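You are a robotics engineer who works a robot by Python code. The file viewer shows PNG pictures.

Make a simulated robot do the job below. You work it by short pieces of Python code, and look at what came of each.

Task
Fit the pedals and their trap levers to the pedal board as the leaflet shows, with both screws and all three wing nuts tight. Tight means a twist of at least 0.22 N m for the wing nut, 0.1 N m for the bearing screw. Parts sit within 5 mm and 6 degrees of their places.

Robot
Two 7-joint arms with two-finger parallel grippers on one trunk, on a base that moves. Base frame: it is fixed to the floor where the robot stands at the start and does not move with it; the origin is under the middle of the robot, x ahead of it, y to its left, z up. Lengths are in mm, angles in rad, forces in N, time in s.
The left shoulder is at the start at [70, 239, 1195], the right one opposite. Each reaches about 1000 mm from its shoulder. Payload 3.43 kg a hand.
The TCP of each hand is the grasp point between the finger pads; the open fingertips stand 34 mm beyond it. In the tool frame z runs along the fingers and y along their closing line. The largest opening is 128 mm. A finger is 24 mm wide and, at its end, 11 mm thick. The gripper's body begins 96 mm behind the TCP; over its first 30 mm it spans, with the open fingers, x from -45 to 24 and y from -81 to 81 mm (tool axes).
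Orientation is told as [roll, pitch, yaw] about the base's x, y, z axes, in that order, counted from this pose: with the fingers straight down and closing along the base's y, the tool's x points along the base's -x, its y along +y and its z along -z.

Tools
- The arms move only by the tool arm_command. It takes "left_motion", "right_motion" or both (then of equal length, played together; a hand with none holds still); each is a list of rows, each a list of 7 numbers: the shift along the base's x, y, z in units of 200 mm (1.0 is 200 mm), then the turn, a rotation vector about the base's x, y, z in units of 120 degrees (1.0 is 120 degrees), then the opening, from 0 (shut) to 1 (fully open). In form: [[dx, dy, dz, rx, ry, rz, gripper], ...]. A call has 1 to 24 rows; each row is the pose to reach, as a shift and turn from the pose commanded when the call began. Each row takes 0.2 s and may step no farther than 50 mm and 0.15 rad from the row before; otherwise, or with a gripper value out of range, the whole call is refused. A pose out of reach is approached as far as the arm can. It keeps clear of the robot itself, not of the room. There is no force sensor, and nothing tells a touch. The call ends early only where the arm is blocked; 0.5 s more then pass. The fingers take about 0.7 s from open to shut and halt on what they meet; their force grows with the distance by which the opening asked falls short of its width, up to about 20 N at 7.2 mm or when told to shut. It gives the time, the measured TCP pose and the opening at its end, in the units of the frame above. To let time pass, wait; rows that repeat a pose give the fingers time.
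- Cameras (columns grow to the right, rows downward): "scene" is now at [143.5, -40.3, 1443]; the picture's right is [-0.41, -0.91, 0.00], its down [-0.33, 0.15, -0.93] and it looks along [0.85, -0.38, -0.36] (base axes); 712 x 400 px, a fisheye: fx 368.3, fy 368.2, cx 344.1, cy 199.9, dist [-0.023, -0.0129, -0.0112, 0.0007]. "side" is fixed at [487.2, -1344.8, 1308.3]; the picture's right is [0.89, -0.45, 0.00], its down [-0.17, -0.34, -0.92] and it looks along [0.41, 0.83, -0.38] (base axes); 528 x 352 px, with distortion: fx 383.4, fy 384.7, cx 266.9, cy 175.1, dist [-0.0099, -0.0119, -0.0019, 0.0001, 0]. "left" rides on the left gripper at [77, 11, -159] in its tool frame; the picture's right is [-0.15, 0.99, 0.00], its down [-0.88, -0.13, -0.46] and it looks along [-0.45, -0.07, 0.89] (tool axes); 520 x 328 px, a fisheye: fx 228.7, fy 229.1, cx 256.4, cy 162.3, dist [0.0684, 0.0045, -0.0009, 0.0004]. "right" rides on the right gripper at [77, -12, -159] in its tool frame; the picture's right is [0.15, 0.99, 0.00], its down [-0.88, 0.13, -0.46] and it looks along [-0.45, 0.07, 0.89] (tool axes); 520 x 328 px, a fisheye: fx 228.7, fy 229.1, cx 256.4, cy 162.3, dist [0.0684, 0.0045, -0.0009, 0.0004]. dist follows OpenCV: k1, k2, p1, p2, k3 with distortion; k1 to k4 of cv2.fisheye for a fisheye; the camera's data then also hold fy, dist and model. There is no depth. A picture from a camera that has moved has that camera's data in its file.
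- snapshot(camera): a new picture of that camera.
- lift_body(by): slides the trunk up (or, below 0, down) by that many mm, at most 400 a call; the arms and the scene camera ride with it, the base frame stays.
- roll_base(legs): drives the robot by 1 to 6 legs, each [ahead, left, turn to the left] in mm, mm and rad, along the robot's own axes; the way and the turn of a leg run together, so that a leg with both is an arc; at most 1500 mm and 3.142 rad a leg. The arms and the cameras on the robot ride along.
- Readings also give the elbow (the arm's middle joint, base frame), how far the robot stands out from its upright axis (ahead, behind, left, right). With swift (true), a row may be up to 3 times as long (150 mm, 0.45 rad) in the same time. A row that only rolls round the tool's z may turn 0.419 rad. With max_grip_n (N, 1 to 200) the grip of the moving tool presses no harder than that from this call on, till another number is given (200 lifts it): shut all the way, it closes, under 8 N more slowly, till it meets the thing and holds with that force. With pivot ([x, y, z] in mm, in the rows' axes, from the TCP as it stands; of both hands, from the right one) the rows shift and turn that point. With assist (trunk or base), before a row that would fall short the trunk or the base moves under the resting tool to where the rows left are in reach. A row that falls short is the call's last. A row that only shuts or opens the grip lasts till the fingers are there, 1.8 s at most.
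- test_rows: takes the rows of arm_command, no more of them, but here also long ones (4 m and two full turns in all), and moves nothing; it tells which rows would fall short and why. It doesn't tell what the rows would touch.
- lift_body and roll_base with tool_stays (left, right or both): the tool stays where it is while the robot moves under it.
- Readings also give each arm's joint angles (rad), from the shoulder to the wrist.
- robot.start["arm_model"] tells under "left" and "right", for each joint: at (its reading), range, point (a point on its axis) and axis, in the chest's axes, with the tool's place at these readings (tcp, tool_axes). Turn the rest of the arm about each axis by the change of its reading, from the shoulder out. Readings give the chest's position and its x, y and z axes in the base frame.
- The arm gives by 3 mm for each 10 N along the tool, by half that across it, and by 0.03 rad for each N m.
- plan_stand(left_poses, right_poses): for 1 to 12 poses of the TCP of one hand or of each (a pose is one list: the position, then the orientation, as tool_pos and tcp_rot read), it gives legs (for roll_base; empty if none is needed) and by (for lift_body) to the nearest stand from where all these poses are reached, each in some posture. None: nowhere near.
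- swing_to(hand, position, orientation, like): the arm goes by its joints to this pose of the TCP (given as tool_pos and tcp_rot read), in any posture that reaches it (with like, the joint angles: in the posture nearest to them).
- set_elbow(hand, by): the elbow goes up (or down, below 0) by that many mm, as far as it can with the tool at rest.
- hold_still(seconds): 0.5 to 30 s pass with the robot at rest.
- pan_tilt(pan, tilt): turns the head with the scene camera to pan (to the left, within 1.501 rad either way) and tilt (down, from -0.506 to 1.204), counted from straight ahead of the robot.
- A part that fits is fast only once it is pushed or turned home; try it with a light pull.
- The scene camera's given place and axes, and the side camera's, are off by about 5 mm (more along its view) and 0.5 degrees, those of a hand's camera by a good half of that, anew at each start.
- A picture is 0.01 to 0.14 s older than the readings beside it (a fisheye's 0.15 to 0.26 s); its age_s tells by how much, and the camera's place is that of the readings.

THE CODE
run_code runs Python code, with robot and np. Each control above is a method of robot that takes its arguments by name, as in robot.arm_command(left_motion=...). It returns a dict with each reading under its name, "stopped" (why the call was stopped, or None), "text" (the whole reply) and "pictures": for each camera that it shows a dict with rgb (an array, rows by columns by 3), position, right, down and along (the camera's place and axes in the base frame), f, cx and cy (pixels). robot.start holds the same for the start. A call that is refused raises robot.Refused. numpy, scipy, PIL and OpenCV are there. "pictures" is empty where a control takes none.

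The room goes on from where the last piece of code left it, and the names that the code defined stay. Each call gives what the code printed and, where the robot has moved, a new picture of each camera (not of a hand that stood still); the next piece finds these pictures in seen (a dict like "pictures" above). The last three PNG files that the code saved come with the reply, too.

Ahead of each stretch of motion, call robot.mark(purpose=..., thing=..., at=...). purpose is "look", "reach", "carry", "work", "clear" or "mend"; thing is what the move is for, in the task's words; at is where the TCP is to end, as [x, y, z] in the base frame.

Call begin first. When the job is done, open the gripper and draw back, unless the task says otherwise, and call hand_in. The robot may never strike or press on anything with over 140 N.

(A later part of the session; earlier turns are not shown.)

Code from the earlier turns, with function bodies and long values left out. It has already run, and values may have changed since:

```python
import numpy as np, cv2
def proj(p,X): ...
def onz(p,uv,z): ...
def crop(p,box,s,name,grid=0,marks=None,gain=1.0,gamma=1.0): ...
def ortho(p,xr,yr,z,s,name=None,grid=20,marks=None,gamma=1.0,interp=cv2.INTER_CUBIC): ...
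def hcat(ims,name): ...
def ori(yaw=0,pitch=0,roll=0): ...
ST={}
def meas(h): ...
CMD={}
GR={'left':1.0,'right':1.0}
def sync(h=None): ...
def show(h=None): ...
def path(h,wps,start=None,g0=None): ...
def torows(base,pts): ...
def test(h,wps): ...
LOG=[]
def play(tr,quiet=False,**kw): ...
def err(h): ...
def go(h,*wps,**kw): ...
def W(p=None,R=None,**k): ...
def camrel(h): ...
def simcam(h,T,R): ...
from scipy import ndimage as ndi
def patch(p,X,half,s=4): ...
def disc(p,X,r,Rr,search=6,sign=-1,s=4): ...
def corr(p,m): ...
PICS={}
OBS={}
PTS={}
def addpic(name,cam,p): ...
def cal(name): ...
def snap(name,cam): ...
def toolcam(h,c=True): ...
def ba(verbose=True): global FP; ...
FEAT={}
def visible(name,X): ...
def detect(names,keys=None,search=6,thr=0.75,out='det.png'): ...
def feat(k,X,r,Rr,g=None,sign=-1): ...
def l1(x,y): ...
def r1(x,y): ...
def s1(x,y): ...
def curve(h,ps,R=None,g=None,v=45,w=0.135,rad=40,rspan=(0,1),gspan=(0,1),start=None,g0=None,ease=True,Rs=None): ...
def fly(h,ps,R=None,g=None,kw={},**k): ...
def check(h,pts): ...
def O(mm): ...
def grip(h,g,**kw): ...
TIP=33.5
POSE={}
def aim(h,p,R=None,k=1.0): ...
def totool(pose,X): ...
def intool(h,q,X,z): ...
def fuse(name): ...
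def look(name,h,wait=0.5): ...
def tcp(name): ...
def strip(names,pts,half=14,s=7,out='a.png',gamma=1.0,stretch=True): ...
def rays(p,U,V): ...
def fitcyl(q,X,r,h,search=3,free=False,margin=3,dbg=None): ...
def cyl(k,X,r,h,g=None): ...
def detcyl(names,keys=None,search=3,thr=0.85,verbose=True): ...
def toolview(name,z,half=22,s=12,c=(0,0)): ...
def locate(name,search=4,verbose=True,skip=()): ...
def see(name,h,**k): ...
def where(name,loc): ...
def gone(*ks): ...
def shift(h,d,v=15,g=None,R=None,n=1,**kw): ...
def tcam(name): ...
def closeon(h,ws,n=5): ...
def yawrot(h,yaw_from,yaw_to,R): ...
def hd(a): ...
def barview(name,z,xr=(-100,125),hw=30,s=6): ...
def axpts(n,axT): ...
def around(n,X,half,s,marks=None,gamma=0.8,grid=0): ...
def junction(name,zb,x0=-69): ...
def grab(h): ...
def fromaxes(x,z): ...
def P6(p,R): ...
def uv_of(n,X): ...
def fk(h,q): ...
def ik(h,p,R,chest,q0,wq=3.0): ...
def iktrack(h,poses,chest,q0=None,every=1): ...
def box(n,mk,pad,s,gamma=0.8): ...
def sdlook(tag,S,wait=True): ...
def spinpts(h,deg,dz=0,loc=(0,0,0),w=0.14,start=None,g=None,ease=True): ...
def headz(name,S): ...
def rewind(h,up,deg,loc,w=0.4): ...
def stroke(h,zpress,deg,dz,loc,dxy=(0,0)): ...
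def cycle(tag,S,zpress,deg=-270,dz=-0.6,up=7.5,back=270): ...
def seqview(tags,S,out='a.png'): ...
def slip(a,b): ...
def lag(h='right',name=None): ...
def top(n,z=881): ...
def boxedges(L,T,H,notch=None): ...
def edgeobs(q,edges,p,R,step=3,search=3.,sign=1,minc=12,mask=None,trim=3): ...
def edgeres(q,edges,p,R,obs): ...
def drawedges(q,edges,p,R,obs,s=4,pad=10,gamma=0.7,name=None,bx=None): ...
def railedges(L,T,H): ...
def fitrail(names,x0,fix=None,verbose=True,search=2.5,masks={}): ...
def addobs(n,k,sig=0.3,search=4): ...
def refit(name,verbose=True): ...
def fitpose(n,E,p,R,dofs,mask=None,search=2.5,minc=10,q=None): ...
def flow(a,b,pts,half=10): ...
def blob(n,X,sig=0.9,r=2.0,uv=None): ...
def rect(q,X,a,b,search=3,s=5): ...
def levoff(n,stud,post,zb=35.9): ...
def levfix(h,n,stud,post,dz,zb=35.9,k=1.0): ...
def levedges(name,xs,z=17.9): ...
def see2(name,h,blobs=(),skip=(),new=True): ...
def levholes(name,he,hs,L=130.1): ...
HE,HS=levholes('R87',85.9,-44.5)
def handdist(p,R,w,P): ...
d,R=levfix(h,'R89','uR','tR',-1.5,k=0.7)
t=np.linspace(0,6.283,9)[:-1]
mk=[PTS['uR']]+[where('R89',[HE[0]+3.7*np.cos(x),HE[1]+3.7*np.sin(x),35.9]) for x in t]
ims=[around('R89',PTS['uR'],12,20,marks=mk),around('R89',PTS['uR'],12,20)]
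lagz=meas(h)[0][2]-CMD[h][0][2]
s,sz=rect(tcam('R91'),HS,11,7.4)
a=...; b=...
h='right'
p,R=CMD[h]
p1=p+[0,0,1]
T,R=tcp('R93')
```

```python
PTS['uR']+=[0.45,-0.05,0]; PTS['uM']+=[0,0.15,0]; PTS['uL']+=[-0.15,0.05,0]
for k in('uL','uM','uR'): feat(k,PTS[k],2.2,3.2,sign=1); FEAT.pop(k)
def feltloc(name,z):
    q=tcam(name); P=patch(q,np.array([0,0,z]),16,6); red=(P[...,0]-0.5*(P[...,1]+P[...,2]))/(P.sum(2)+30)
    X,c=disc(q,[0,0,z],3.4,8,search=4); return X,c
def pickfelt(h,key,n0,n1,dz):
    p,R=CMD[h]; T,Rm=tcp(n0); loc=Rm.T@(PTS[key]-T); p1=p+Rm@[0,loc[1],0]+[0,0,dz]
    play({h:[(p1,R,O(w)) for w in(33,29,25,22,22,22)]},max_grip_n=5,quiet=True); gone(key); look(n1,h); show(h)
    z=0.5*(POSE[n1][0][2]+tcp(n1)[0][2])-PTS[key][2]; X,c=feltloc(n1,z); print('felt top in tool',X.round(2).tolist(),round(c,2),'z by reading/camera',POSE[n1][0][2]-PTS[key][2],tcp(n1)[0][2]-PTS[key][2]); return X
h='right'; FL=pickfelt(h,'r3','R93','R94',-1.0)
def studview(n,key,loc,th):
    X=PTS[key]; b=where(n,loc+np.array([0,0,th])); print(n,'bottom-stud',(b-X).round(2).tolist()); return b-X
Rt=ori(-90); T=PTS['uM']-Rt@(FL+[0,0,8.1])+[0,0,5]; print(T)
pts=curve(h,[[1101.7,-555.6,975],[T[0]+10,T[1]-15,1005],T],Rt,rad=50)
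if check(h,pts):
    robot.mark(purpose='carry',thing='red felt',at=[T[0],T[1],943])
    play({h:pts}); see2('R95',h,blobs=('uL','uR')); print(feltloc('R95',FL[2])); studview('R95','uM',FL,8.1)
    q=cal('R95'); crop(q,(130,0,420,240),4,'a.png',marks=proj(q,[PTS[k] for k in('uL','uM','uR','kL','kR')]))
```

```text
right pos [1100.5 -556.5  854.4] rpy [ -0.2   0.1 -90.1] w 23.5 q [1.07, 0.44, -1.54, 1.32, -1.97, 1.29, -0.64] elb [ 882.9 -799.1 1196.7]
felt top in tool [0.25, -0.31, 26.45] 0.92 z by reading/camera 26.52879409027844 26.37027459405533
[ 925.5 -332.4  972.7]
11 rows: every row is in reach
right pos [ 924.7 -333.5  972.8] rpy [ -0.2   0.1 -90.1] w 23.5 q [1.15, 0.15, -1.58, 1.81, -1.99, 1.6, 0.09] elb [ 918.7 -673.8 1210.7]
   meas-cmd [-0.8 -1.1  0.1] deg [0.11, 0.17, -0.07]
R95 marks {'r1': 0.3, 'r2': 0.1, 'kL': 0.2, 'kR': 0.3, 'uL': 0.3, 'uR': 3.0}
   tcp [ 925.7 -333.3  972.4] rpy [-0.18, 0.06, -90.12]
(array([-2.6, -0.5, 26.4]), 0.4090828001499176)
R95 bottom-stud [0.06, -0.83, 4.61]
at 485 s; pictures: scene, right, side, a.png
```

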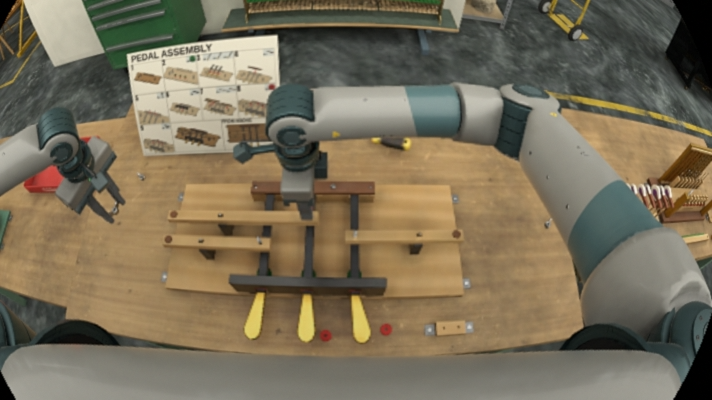

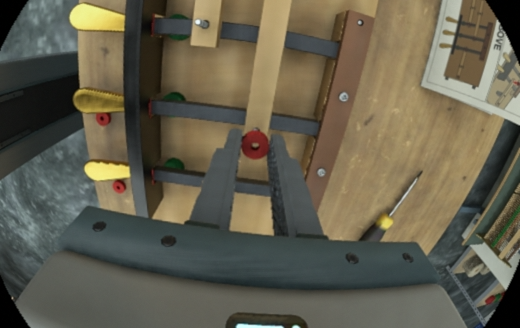

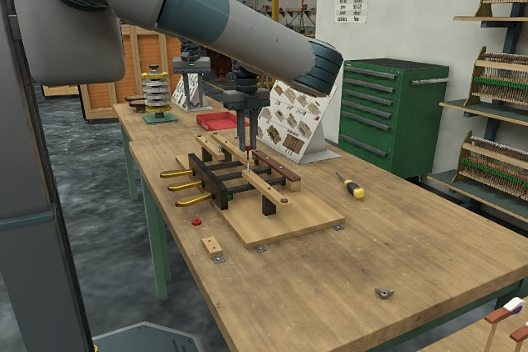

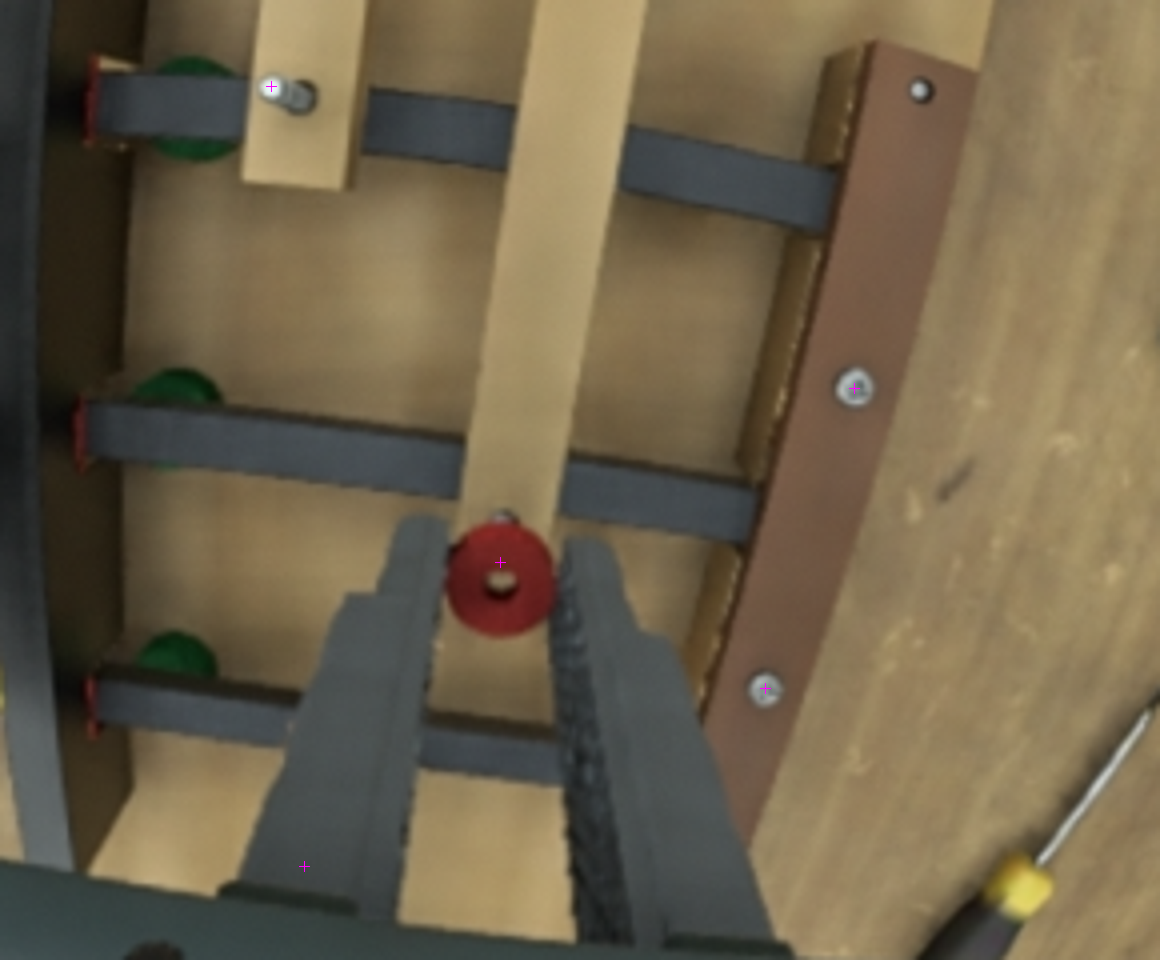

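```python
OBS.pop(('R95','uR')); refit('R95')
def redc(name,z):
    P=patch(tcam(name),np.array([0,0,z]),18,6); red=(P[...,0]-P[...,1])/(P[...,0]+P[...,1]+10); m=ndi.binary_fill_holes(red>0.27)
    l,n=ndi.label(m); m=l==l[m.shape[0]//2,m.shape[1]//2]; ii,jj=np.nonzero(m); c=(m.shape[0]-1)/2
    return np.round([-(ii.mean()-c)/6,-(jj.mean()-c)/6,-(ii.max()-c)/6,-(ii.min()-c)/6,np.ptp(jj)/6],2).tolist()
print(redc('R94',FL[2]),redc('R95',FL[2]))
h='right'; e=studview('R95','uM',FL,8.1)
go(h,W(None,None,d=[-e[0],-e[1],-2.5],v=3)); see2('R96',h,blobs=('uL',)); e=studview('R96','uM',FL,8.1)
ims=[toolview(n,FL[2],s=8) for n in('R94','R96')]
if np.hypot(*e[:2])<1.0:
    go(h,W(None,None,d=[-0.6*e[0],-0.6*e[1],-1],v=3),W(None,None,d=[0,0,-9],v=3)); see2('R97',h,blobs=('uL',)); e=studview('R97','uM',FL,8.1); print(redc('R97',FL[2]))
    ims.append(toolview('R97',FL[2],s=8))
hcat(ims,'a.png')
```

```text
R95 marks {'r1': 0.2, 'r2': 0.2, 'kL': 0.2, 'kR': 0.2, 'uL': 0.3}
   tcp [ 925.7 -333.3  972.2] rpy [-0.19, 0.06, -90.12]
[1.89, -0.2, -11.33, 15.17, 23.67] [1.96, -0.2, -10.83, 15.5, 23.5]
R95 bottom-stud [0.11, -0.8, 4.42]
right pos [ 924.9 -332.2  969.9] rpy [ -0.2   0.1 -90.1] w 23.5 q [1.15, 0.14, -1.58, 1.8, -2.0, 1.6, 0.09] elb [ 919.8 -669.6 1210.8]
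   meas-cmd [-0.5 -0.6 -0.3] deg [0.11, 0.17, -0.07]
R96 marks {'r1': 0.1, 'r2': 0.4, 'kL': 0.0, 'kR': 0.1, 'uL': 0.1}
   tcp [ 925.8 -332.1  969.1] rpy [-0.2, 0.05, -90.08]
R96 bottom-stud [0.21, 0.33, 1.31]
right pos [ 925.5 -332.2  960.8] rpy [ -0.2   0.  -90.1] w 23.5 q [1.14, 0.14, -1.59, 1.79, -2.01, 1.58, 0.08] elb [ 919.  -673.6 1207.9]
   meas-cmd [ 0.2 -0.4  0.6] deg [0.0, 0.17, -0.07]
R97 marks {'r1': 0.1, 'r2': 0.3, 'kL': 0.2, 'kR': 0.1, 'uL': 0.1}
   tcp [ 925.4 -332.5  959.9] rpy [-0.18, 0.08, -90.09]
R97 bottom-stud [-0.18, -0.07, -7.84]
[2.03, -0.19, -11.0, 15.17, 23.5]
at 488 s; pictures: scene, right, side, a.png
```

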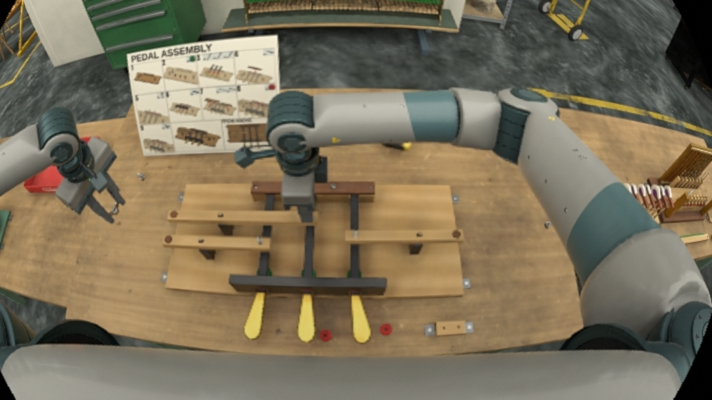

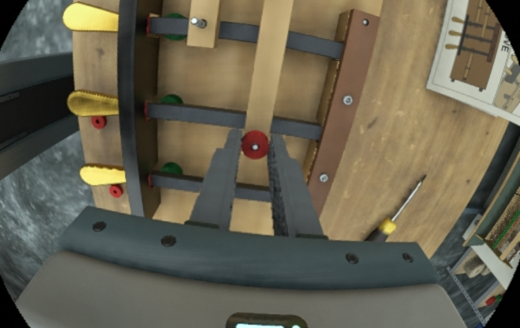

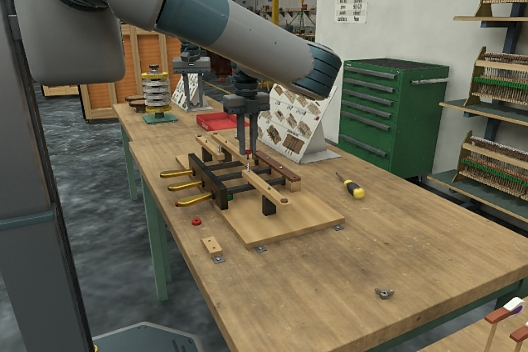

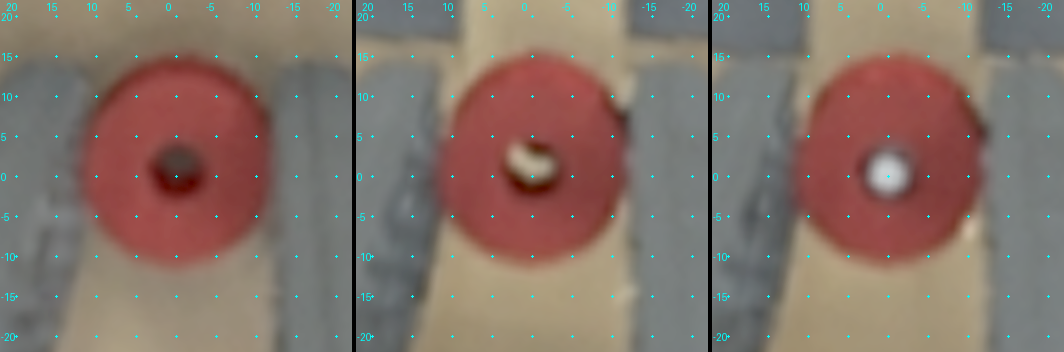

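```python
h='right'
go(h,W(None,None,d=[0,0,-18.6],v=5)); see2('R98',h,blobs=('uL',)); e=studview('R98','uM',FL,8.1)
def letgo(h,w0,w1,up=45,back=0.5):
    p,R=CMD[h]; p1=p+[0,0,back]
    play({h:[(p1,R,O((w0+w1)/2)),(p1,R,O(w1)),(p1,R,O(w1)),(p1+[0,0,up/3],R,O(w1)),(p1+[0,0,up],R,O(w1))]},quiet=True); return p1
if abs(e[2]+25.8)<1.6:
    robot.mark(purpose='clear',thing='red felt',at=[925,-332,985])
    p1=letgo(h,24,38,up=36)
    pts=curve(h,[[900,-338,990],[696,-370,965],[696,-370,875]],ori(-90),O(40),rad=50)
    if check(h,pts):
        robot.mark(purpose='reach',thing='red felt',at=[696,-370,854.5])
        play({h:pts}); see2('R99',h); T,R=tcp('R99'); print(R.T@(PTS['r1']-T))
        snap('D76','side'); locate('D76'); snap('S23','scene'); locate('S23')
        hcat([crop(cal('R99'),(190,50,330,200),4,None),around('D76',[696,-368,860],28,10)],'a.png')
```

```text
right pos [ 925.3 -332.6  942.3] rpy [  0.1   0.1 -90.2] w 23.5 q [1.11, 0.14, -1.61, 1.77, -2.04, 1.56, 0.07] elb [ 910.8 -674.4 1198.8]
   meas-cmd [ 0.  -0.8  0.7] deg [0.06, -0.06, -0.24]
R98 marks {'r1': 0.2, 'r2': 0.3, 'kL': 0.3, 'kR': 0.2, 'uL': 0.2}
   tcp [ 925.2 -333.   941.4] rpy [-0.17, 0.0, -90.11]
R98 bottom-stud [-0.37, -0.61, -26.34]
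9 rows: every row is in reach
right pos [ 694.4 -371.8  876.1] rpy [  0.1  -0.2 -90.1] w 40.0 q [0.91, 0.12, -1.94, 2.18, -2.35, 1.63, 0.6] elb [ 858.7 -666.4 1119.1]
   meas-cmd [-1.6 -1.8  1.1] deg [-0.17, -0.06, -0.13]
R99 marks {'r1': 0.2, 'kR': 0.1}
   tcp [ 695.7 -371.2  874.9] rpy [0.01, -0.13, -90.22]
[ 2.7  0.3 47.1]
D76 marks {'r2': 0.0}
S23 marks {'r2': 0.1, 'kR': 0.1}
at 494 s; pictures: scene, right, side, a.png
```

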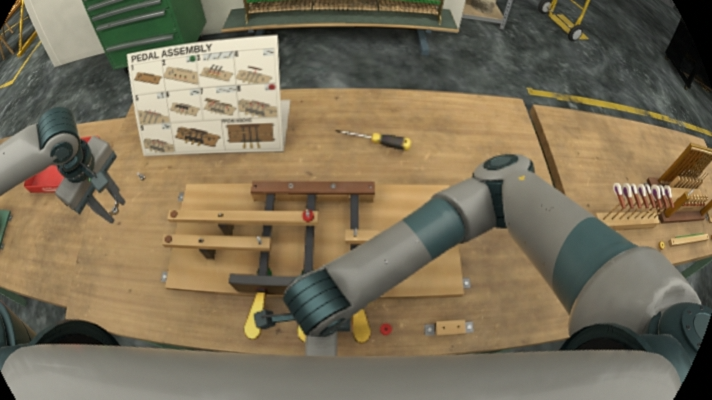

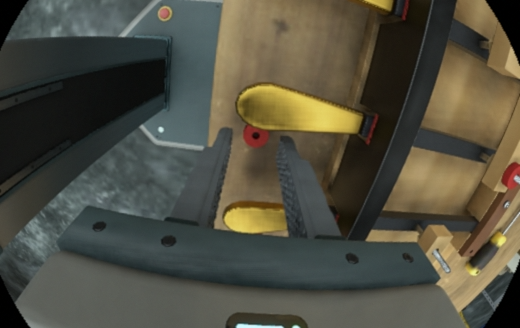

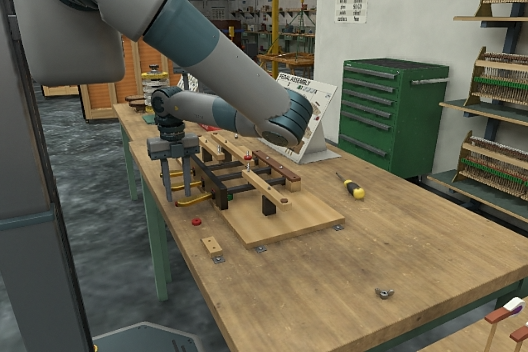

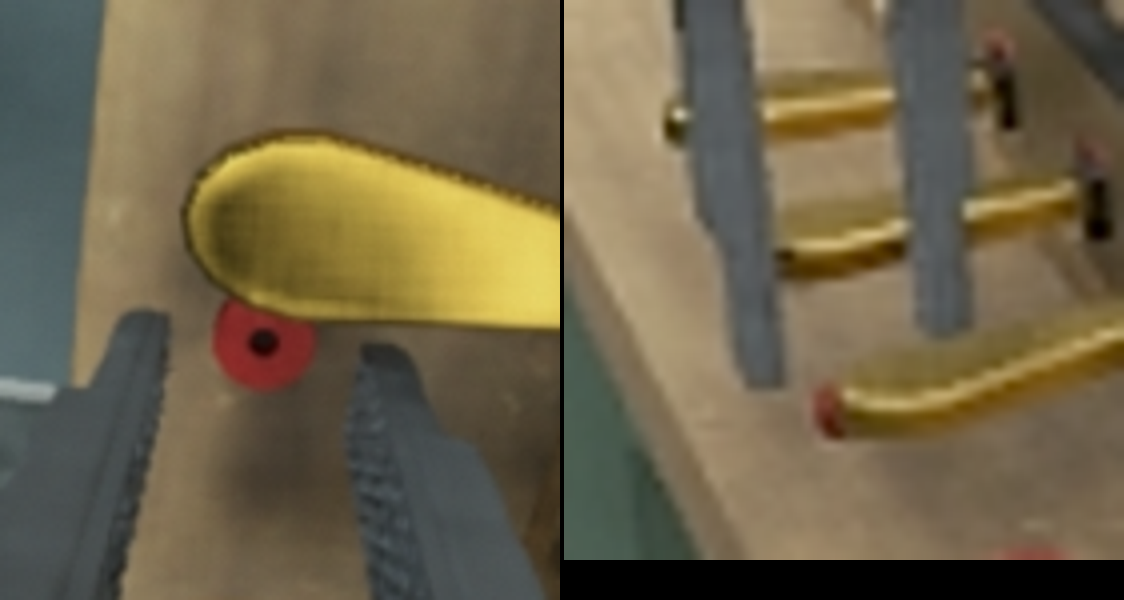

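```python
h='right'
go(h,W(None,None,d=[0.3,1.6,-19.8],v=10)); see2('R100',h); T,R=tcp('R100'); print(R.T@(PTS['r1']-T))
FL=pickfelt(h,'r1','R100','R101',np.clip(854.5-T[2],-1.5,1.0))
Rt=ori(-90); T=PTS['uL']-Rt@(FL+[0,0,8.1])+[0,0,4.5]; print(T)
p=CMD[h][0]
pts=curve(h,[[p[0],p[1],965],[T[0]-20,T[1]-15,1000],T],Rt,rad=40)
print('lowest fingertip near rail',min(p_[2]-TIP for p_,R_,g in pts if p_[0]>740))
if check(h,pts) and abs(FL[0])<4 and abs(ST['right_grip_width']-23.5)<1:
    robot.mark(purpose='carry',thing='red felt',at=[T[0],T[1],942])
    play({h:pts}); see2('R102',h); studview('R102','uL',FL,8.1); print(redc('R101',FL[2]),redc('R102',FL[2]))
    q=cal('R102'); hcat([crop(q,(130,0,450,240),3,None,marks=proj(q,[PTS[k] for k in('uL','uM','kL','kR','tL1','tL2')])),toolview('R101',FL[2],s=8)],'a.png')
```

```text
right pos [ 695.6 -368.2  855.1] rpy [  0.1  -0.2 -90.1] w 40.0 q [0.89, 0.12, -1.96, 2.13, -2.39, 1.6, 0.57] elb [ 855.9 -665.3 1107.3]
   meas-cmd [-0.7  0.2 -0.1] deg [-0.17, -0.06, -0.13]
R100 no landmarks
[ 0.1  0.3 26.6]
right pos [ 695.5 -368.1  855.5] rpy [  0.    0.1 -90.1] w 22.5 q [0.89, 0.13, -1.96, 2.14, -2.39, 1.6, 0.57] elb [ 856.4 -667.1 1108.5]
felt top in tool [0.0, -0.5, 27.51] 0.84 z by reading/camera 27.69701632880458 27.3312980039575
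[ 866.1 -237.7  973.3]
lowest fingertip near rail 939.8141571663812
9 rows: every row is in reach
at 499 s; pictures: scene, right, side
```

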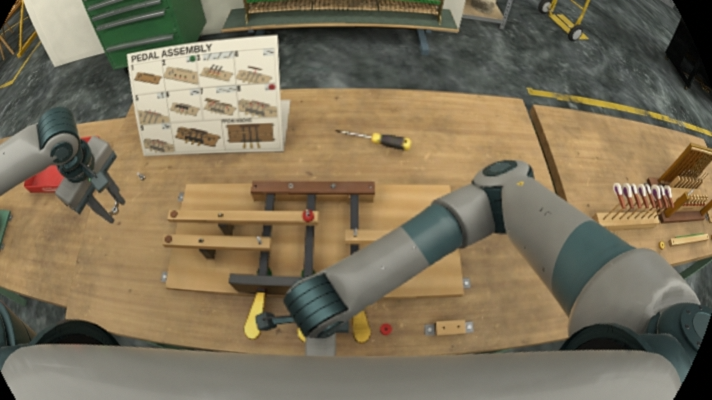

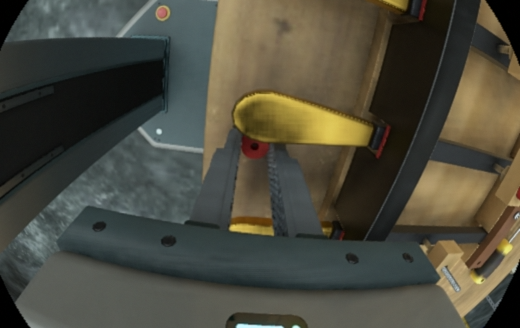

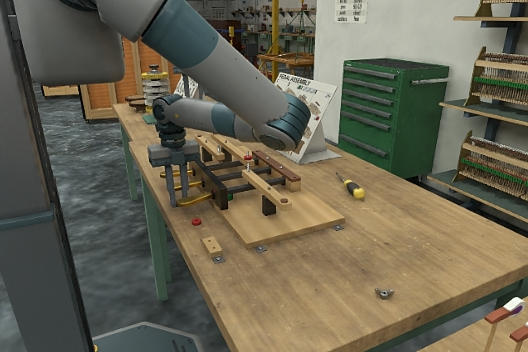

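```python
hcat([toolview(n,27,s=9,half=24) for n in('R94','R100','R101')],'a.png'); print(GR['right']*128,[ (r['right_grip_width']) for r in LOG[-3:]], ST['right_grip_width'])
```

```text
22.0 [40.0, 40.0, 31.6] 22.5
at 499 s; pictures: a.png
```

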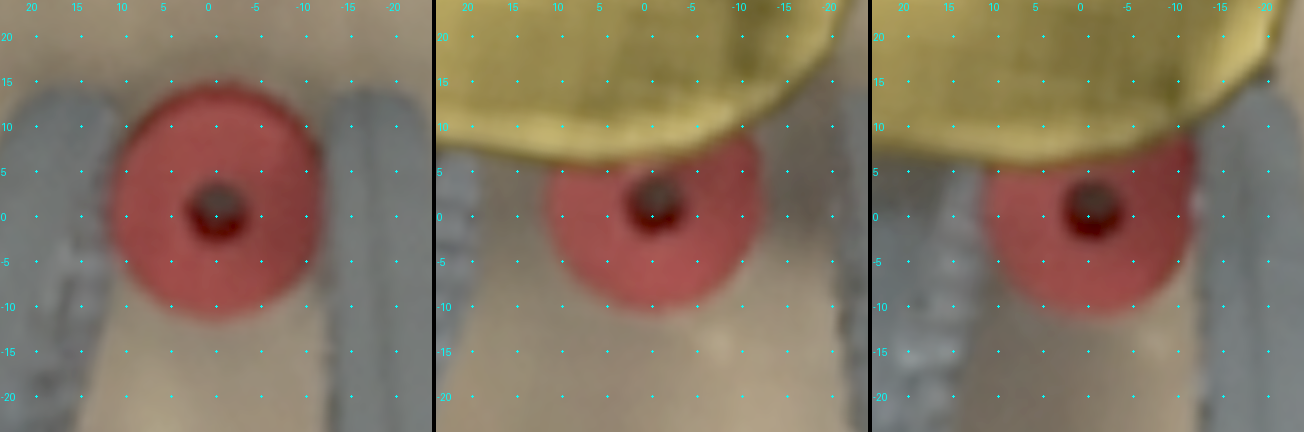

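```python
h='right'
robot.mark(purpose='carry',thing='red felt',at=[866,-237.7,942])
play({h:pts}); see2('R102',h); studview('R102','uL',FL,8.1); print(redc('R94',26.45),redc('R102',FL[2]))
q=cal('R102'); hcat([crop(q,(130,0,450,240),3,None,marks=proj(q,[PTS[k] for k in('uL','uM','kL','kR','tL1','tL2')])),toolview('R102',FL[2],s=8)],'a.png')
```

```text
right pos [ 864.8 -238.7  971.8] rpy [  0.1   0.2 -90.1] w 22.2 q [1.18, -0.09, -1.68, 1.73, -1.97, 1.56, 0.27] elb [ 921.6 -574.  1223.9]
   meas-cmd [-1.3 -1.  -1.5] deg [0.17, -0.11, -0.13]
R102 marks {'kL': 0.1}
   tcp [ 865.7 -238.2  971.8] rpy [-0.11, -0.01, -90.22]
R102 bottom-stud [-0.5, -0.53, 3.01]
[1.89, -0.2, -11.33, 15.17, 23.67] [-0.0, -0.0, -18.0, 18.0, 36.0]
at 502 s; pictures: scene, right, side, a.png
```

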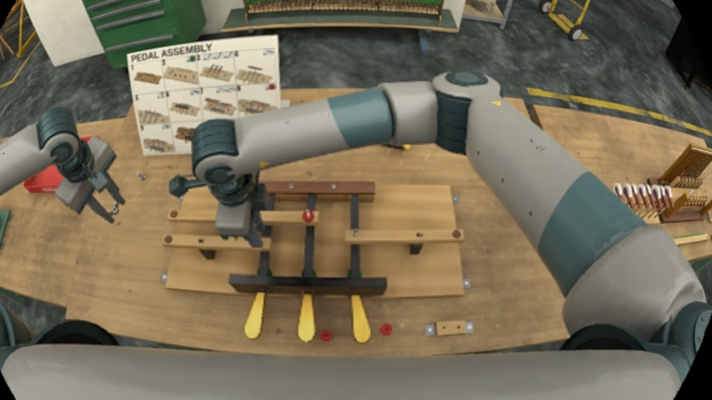

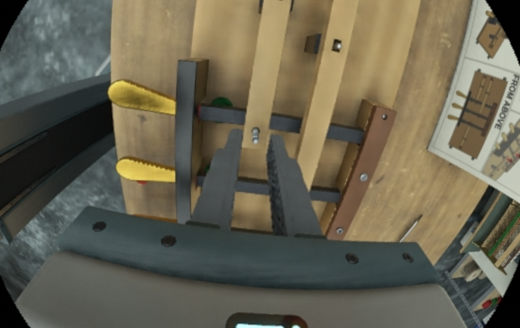

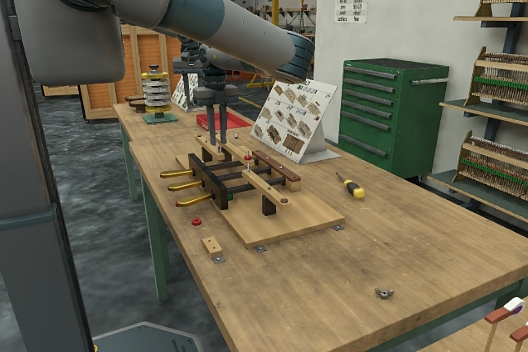

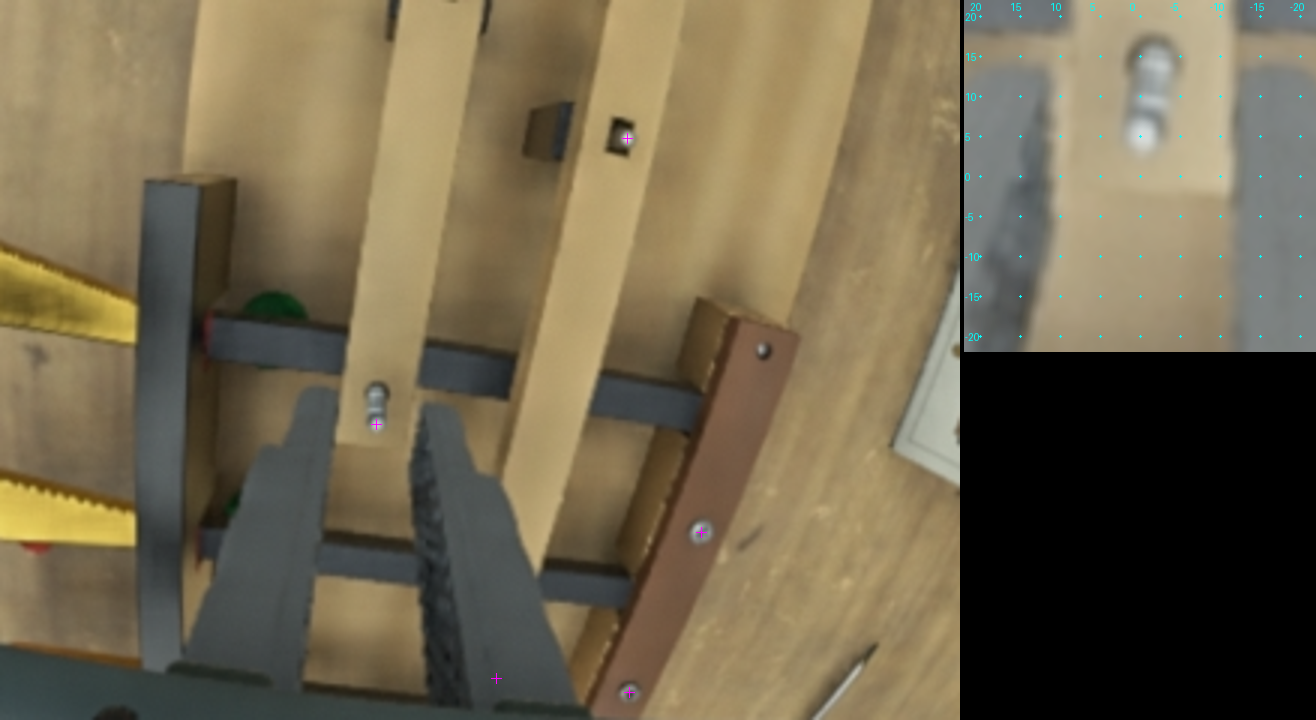

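```python
snap('S24','scene'); locate('S24')
for n in('S22','S24'): print(n,disc(cal(n),PTS['r1'],3.2,9,search=6),disc(cal(n),PTS['r2'],3.2,9,search=6))
a=hcat([ortho(cal(n),(670,730),(-400,-340),828,7,None,grid=10) for n in('S22','S24','R99')],'a.png')
# finger gap and tip shape in the two grips
for n in('R94','R101','R102','R95'): pass
hcat([crop(PICS[n][1],(225,120,290,175),6,None,gamma=0.6) for n in('R94','R101','R102')],'b.png')
print([ (round(r['time'],1) if 'time' in r else None,r['right_grip_width']) for r in LOG[-14:]]); print(LOG[-2]['text'])
```

```text
S24 marks {'r2': 0.2, 'kL': 0.1, 'kR': 0.2}
S22 (array([ 695.5, -368.5,  827.8]), 0.9859598278999329) (array([ 708.5, -491.7,  827.9]), 0.9114062786102295)
S24 (array([ 696.7, -367.8,  827.8]), 0.9024912118911743) (array([ 708.5, -491.3,  827.9]), 0.97153240442276)
[(470.7, 23.2), (472.9, 23.2), (475.5, 40.4), (478.0, 40.4), (480.9, 23.5), (484.4, 23.5), (485.6, 23.5), (487.3, 23.5), (489.1, 23.5), (491.4, 38.4), (493.8, 40.0), (495.3, 40.0), (498.7, 31.6), (501.9, 22.2)]
time: 498.7
left_tool_pos: [886.2, 65.7, 1030.8]
left_tcp_rot: [0.0, -0.171, 1.221]
left_grip_width: 35.0
left_joint angles: [1.325, 1.393, -1.684, 2.225, 1.161, -1.407, 2.122]
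left_elbow: [637.3, 252.0, 1357.4]
right_tool_pos: [695.6, -367.8, 854.9]
right_tcp_rot: [0.001, -0.003, -1.573]
right_grip_width: 31.6
right_joint angles: [0.888, 0.124, -1.962, 2.133, -2.386, 1.597, 0.571]
right_elbow: [852.2, -665.3, 1106.8]
right joints allow a turn about the tool's z of: [3.142, -4.189]
trunk travel left (down, up): [-869.0, 71.0]
robot x, y, heading: [460.1, -405.8, 0.001]
stands out: [488.0, 299.0, 733.0, 343.0]
chest position: [463.7, -401.4, 1387.4]
chest axes: [[1.0, -0.002, -0.0028], [0.002, 1.0, -0.002], [0.0028, 0.002, 1.0]]
head pan, tilt: [0.0, 1.049]
at 502 s; pictures: a.png, b.png
```

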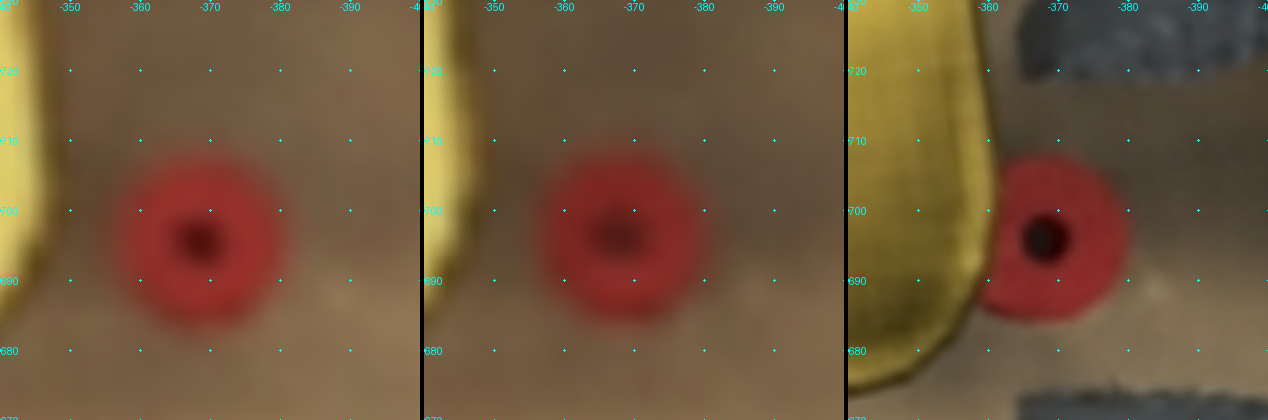

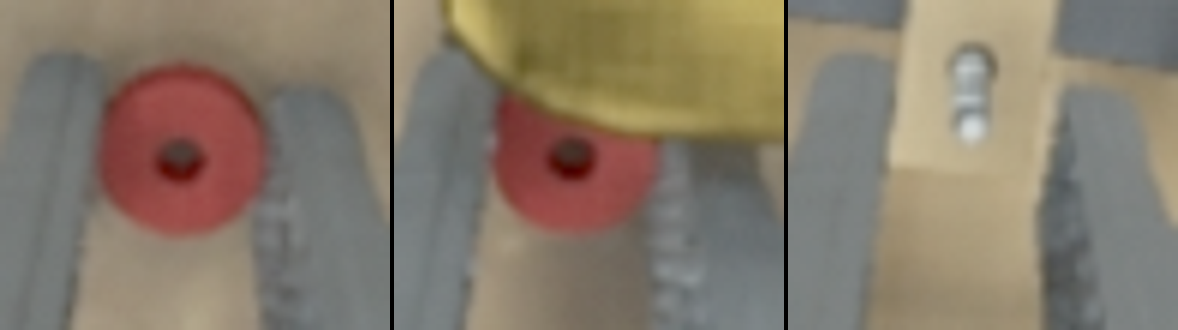

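```python
h='right'; PTS['r1'][:2]=[696.6,-368.0]
pts=curve(h,[[850,-250,990],[696.6,-368.6,965],[696.6,-368.6,854.2]],ori(-90),O(40),rad=40,gspan=(0,0.6))
robot.mark(purpose='mend',thing='red felt',at=[696.6,-368.6,854.2])
play({h:pts}); look('R103',h)
z=0.5*(POSE['R103'][0][2]+tcp('R103')[0][2])-827.8; X,c=feltloc('R103',z); print(X,c)
def closefelt(h,name,X,dz):
    p,R=CMD[h]; p1=p+R@[0,X[1],0]+[0,0,dz]
    play({h:[(p1,R,O(w)) for w in(33,28.5,24.5,20.8,20.8,20.8,20.8)]},max_grip_n=9,quiet=True); w0=ST[h+'_grip_width']; look(name,h); show(h)
    z=0.5*(POSE[name][0][2]+tcp(name)[0][2])-827.85; X,c=feltloc(name,z); print('width',w0,ST[h+'_grip_width'],'felt top in tool',X.round(2).tolist(),round(c,2)); return X
if c>0.7 and abs(X[0])<4 and abs(X[1])<3:
    FL=closefelt(h,'R104',X,np.clip(26.2-z,-1.2,0.6))
    hcat([toolview(n,FL[2],s=9,half=24) for n in('R103','R104')],'a.png')
```

```text
right pos [ 694.6 -369.7  853.6] rpy [ -0.1  -0.2 -90.1] w 39.1 q [0.93, 0.11, -2.0, 2.13, -2.36, 1.55, 0.61] elb [ 865.7 -659.7 1119.7]
   meas-cmd [-2.  -1.1 -0.6] deg [-0.23, 0.06, -0.13]
[ 0.8  0.  26. ] 0.8729535341262817
right pos [ 694.6 -369.6  854.1] rpy [  0.   -0.2 -90.1] w 22.2 q [0.93, 0.11, -2.0, 2.13, -2.37, 1.56, 0.61] elb [ 865.7 -659.7 1119.7]
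width 22.2 22.2 felt top in tool [0.75, -0.56, 26.38] 0.67
at 508 s; pictures: scene, right, side, a.png
```

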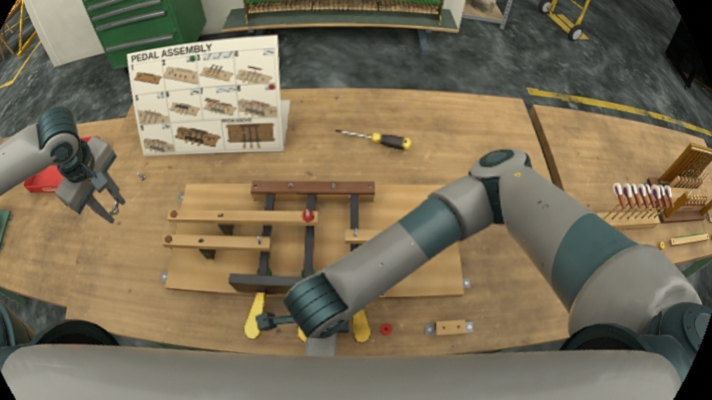

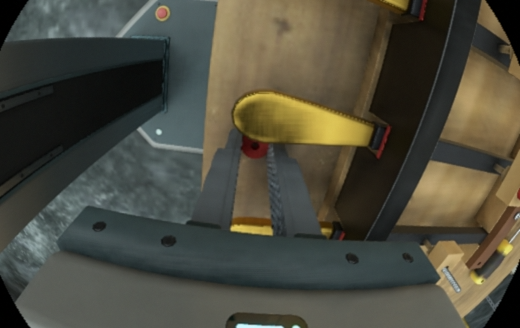

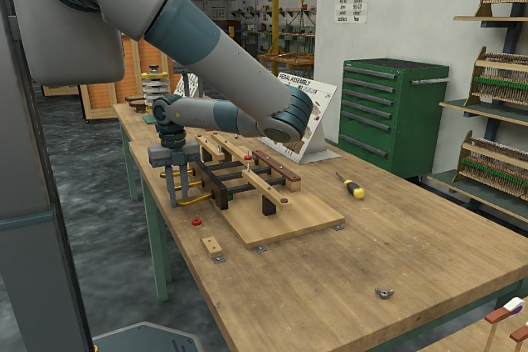

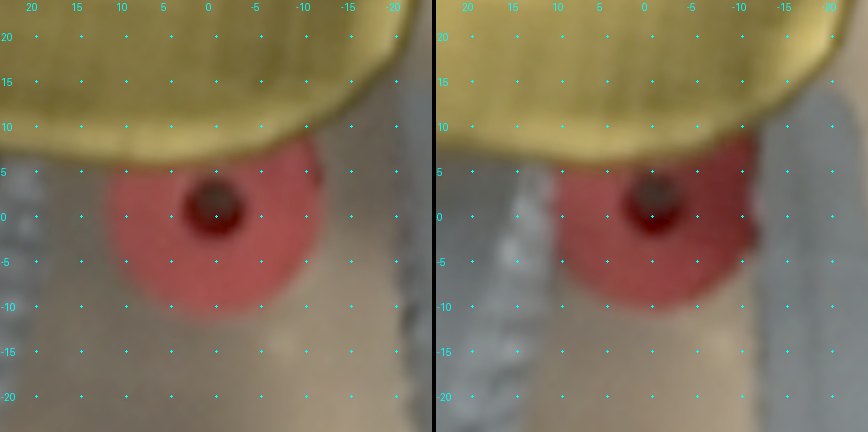

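```python
h='right'; Rt=ori(-90); T=PTS['uL']-Rt@(FL+[0,0,8.1])+[0.5,0.5,5.5]; p=CMD[h][0]
pts=curve(h,[[p[0],p[1],965],[T[0]-20,T[1]-15,1000],T],Rt,rad=40)
robot.mark(purpose='carry',thing='red felt',at=[866,-237.7,942])
play({h:pts[:3]},quiet=True); snap('R105',h); r=redc('R105',FL[2]); print(CMD[h][0],r)
if 20<r[4]<26:
    play({h:pts[3:]}); see2('R106',h,blobs=('tL2',)); print(redc('R94',26.45),redc('R106',FL[2])); studview('R106','uL',FL,8.1)
    hcat([toolview(n,FL[2],s=9,half=24) for n in('R105','R106')],'a.png')
```

```text
[ 708.8 -359.2  962.2] [2.63, -0.24, -10.33, 15.83, 21.83]
right pos [ 865.3 -238.8  973.4] rpy [  0.   -0.3 -90.2] w 22.2 q [1.18, -0.09, -1.68, 1.72, -1.96, 1.57, 0.26] elb [ 920.3 -572.2 1225.7]
   meas-cmd [-1.4 -0.8  0.2] deg [-0.29, 0.0, -0.24]
R106 marks {'kL': 0.1, 'tL2': 0.0}
   tcp [ 866.  -237.9  972.8] rpy [0.01, -0.18, -90.22]
[1.89, -0.2, -11.33, 15.17, 23.67] [2.62, -0.23, -10.33, 16.0, 22.0]
R106 bottom-stud [-0.13, 0.5, 5.12]
at 511 s; pictures: scene, right, side, a.png
```

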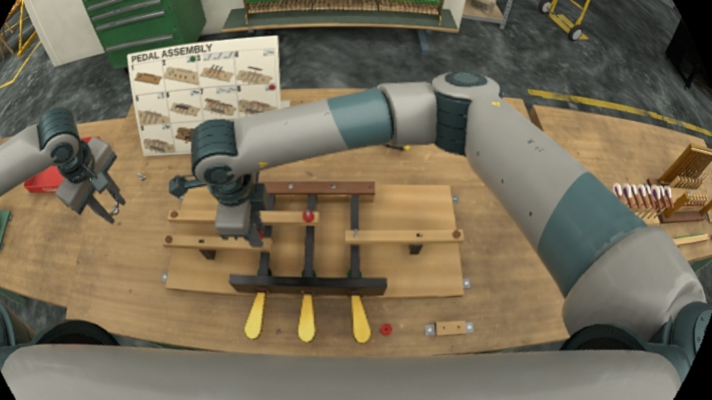

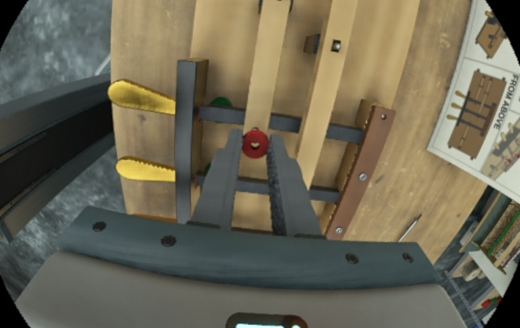

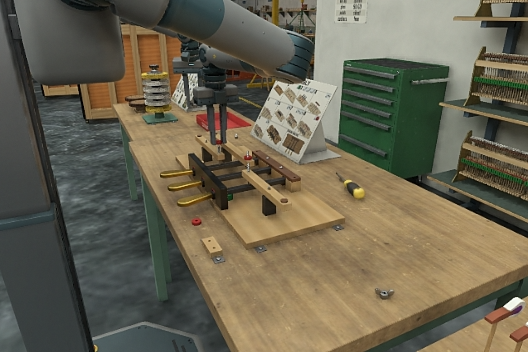

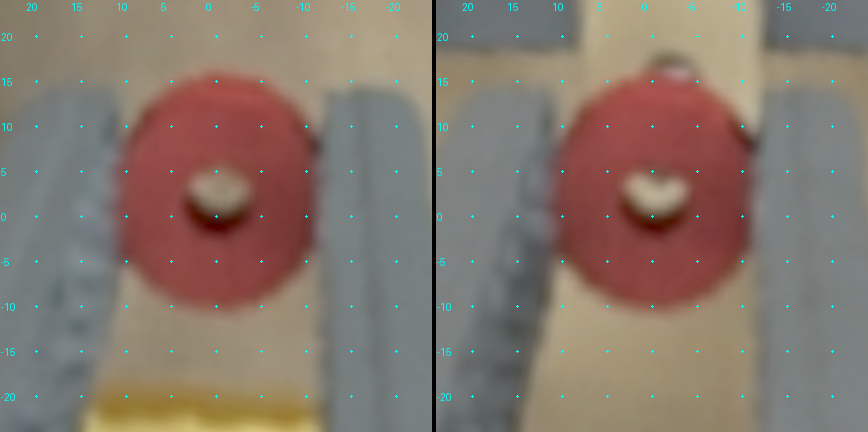

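```python
h='right'; FL=np.array([0.95,-0.35,26.4])
def setfelt(h,key,n,FL,blobs,first):
    e=studview(first,key,FL,8.1)
    go(h,W(None,None,d=[-0.8*e[0],-0.8*e[1],2.0-e[2]],v=3)); see2('R%d'%n,h,blobs=blobs); e=studview('R%d'%n,key,FL,8.1); r0=redc('R%d'%n,FL[2])
    if np.hypot(*e[:2])>1.1: return False
    go(h,W(None,None,d=[-0.6*e[0],-0.6*e[1],-1],v=3),W(None,None,d=[0,0,-9],v=3)); see2('R%d'%(n+1),h,blobs=blobs); e=studview('R%d'%(n+1),key,FL,8.1); r1=redc('R%d'%(n+1),FL[2]); print(r0,r1)
    ims=[toolview('R%d'%k,FL[2],s=8) for k in(n,n+1)]; ok=abs(r1[0]-r0[0])<0.7 and abs(r1[3]-r0[3])<0.9
    if ok:
        go(h,W(None,None,d=[0,0,-26.2-e[2]],v=5)); see2('R%d'%(n+2),h,blobs=blobs); e=studview('R%d'%(n+2),key,FL,8.1); ims.append(toolview('R%d'%(n+2),FL[2],s=8))
    hcat(ims,'a.png'); return ok
print(setfelt(h,'uL',107,FL,('tL2',),'R106'))
```

```text
R106 bottom-stud [0.09, 0.7, 5.1]
right pos [ 867.2 -239.1  971.5] rpy [  0.1  -0.2 -90.2] w 22.2 q [1.18, -0.09, -1.68, 1.73, -1.97, 1.56, 0.27] elb [ 919.3 -573.8 1224.6]
   meas-cmd [ 0.6 -0.6  1.4] deg [-0.17, -0.06, -0.24]
R107 marks {'kL': 0.2, 'tL2': 0.1}
   tcp [ 866.5 -238.9  969.7] rpy [-0.04, -0.18, -90.17]
R107 bottom-stud [0.51, -0.39, 1.95]
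right pos [ 866.2 -239.8  960.7] rpy [ -0.1  -0.2 -90.2] w 22.2 q [1.17, -0.09, -1.69, 1.71, -1.98, 1.55, 0.26] elb [ 916.6 -575.7 1220. ]
   meas-cmd [-0.1 -1.5  0.6] deg [-0.23, 0.06, -0.18]
R108 marks {'kL': 0.1, 'tL2': 0.0}
   tcp [ 866.3 -238.9  960.1] rpy [-0.09, -0.16, -90.24]
R108 bottom-stud [0.29, -0.32, -7.6]
[2.61, -0.26, -10.17, 16.33, 22.17] [2.63, -0.25, -10.33, 15.67, 22.17]
right pos [ 866.8 -239.4  941.7] rpy [  0.   -0.2 -90.2] w 22.2 q [1.14, -0.09, -1.72, 1.69, -2.01, 1.52, 0.24] elb [ 911.8 -573.9 1209. ]
   meas-cmd [ 0.5 -1.1  0.2] deg [-0.17, 0.0, -0.18]
R109 marks {'kL': 0.1, 'tL2': 0.2}
   tcp [ 866.  -238.8  941.2] rpy [-0.05, -0.16, -90.18]
R109 bottom-stud [-0.01, -0.27, -26.46]
True
at 516 s; pictures: scene, right, side, a.png
```

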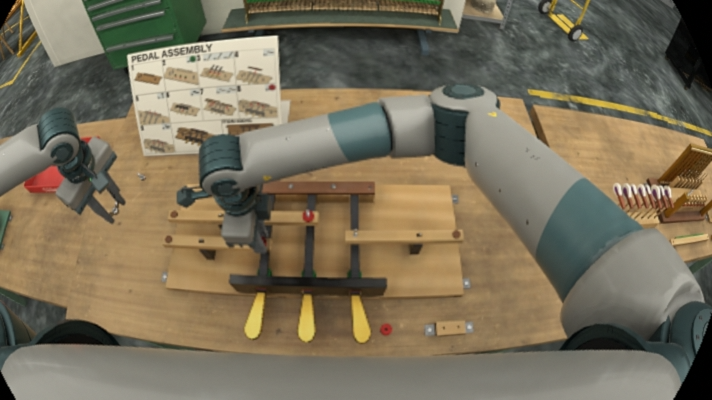

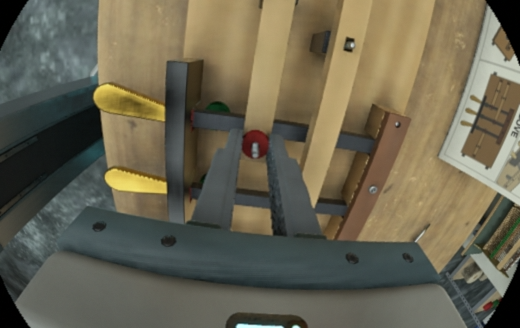

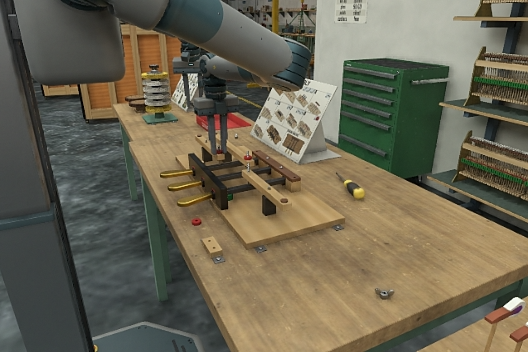

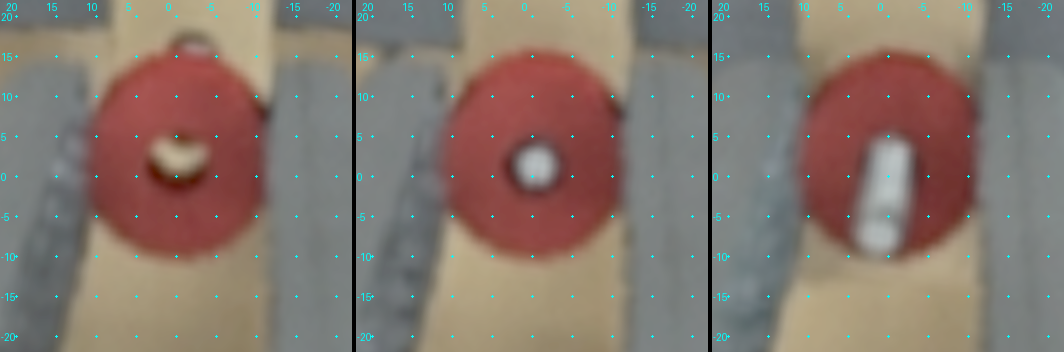

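```python
h='right'
robot.mark(purpose='clear',thing='red felt',at=[866,-238,980])
p1=letgo(h,23,38,up=36)
pts=curve(h,[[850,-255,990],[720,-400,950],[708.6,-491.3,915],[708.6,-491.3,854.2]],ori(-90),O(40),rad=25)
print([ (p_.round().tolist()) for p_,_,_ in pts])
if check(h,pts):
    robot.mark(purpose='reach',thing='red felt',at=[708.3,-491.6,854.2])
    play({h:pts}); see2('R110',h)
    z=0.5*(POSE['R110'][0][2]+tcp('R110')[0][2])-827.85; X,c=feltloc('R110',z); print(X,c); gone('r2')
    if c>0.7 and abs(X[0])<4 and abs(X[1])<3:
        FL=closefelt(h,'R111',X,np.clip(26.2-z,-1.2,0.6)); print(redc('R111',FL[2]))
        hcat([toolview(n,FL[2],s=9,half=24) for n in('R110','R111')],'a.png')
```

```text
[[852.0, -253.0, 987.0], [827.0, -281.0, 983.0], [800.0, -311.0, 975.0], [773.0, -341.0, 966.0], [746.0, -371.0, 958.0], [723.0, -403.0, 949.0], [715.0, -440.0, 935.0], [710.0, -478.0, 919.0], [709.0, -491.0, 889.0], [709.0, -491.0, 868.0], [709.0, -491.0, 854.0]]
11 rows: every row is in reach
right pos [ 708.1 -492.7  854.3] rpy [  0.1  -0.2 -90.2] w 39.4 q [0.95, 0.43, -2.05, 2.31, -2.49, 1.5, 0.5] elb [ 846.2 -797.9 1145.4]
   meas-cmd [-0.5 -1.4  0.1] deg [-0.17, -0.11, -0.18]
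R110 marks {'r2': 0.0}
   tcp [ 708.6 -491.9  854.2] rpy [0.03, -0.2, -90.15]
[ 0.2 -0.4 26.4] 0.9503113031387329
right pos [ 708.  -491.8  853.7] rpy [ -0.2  -0.1 -90.2] w 22.1 q [0.96, 0.43, -2.06, 2.31, -2.48, 1.48, 0.51] elb [ 850.1 -794.3 1145.2]
width 21.9 22.1 felt top in tool [1.0, -0.25, 25.7] 0.81
[2.71, -0.23, -10.17, 15.5, 22.5]
at 524 s; pictures: scene, right, side, a.png
```

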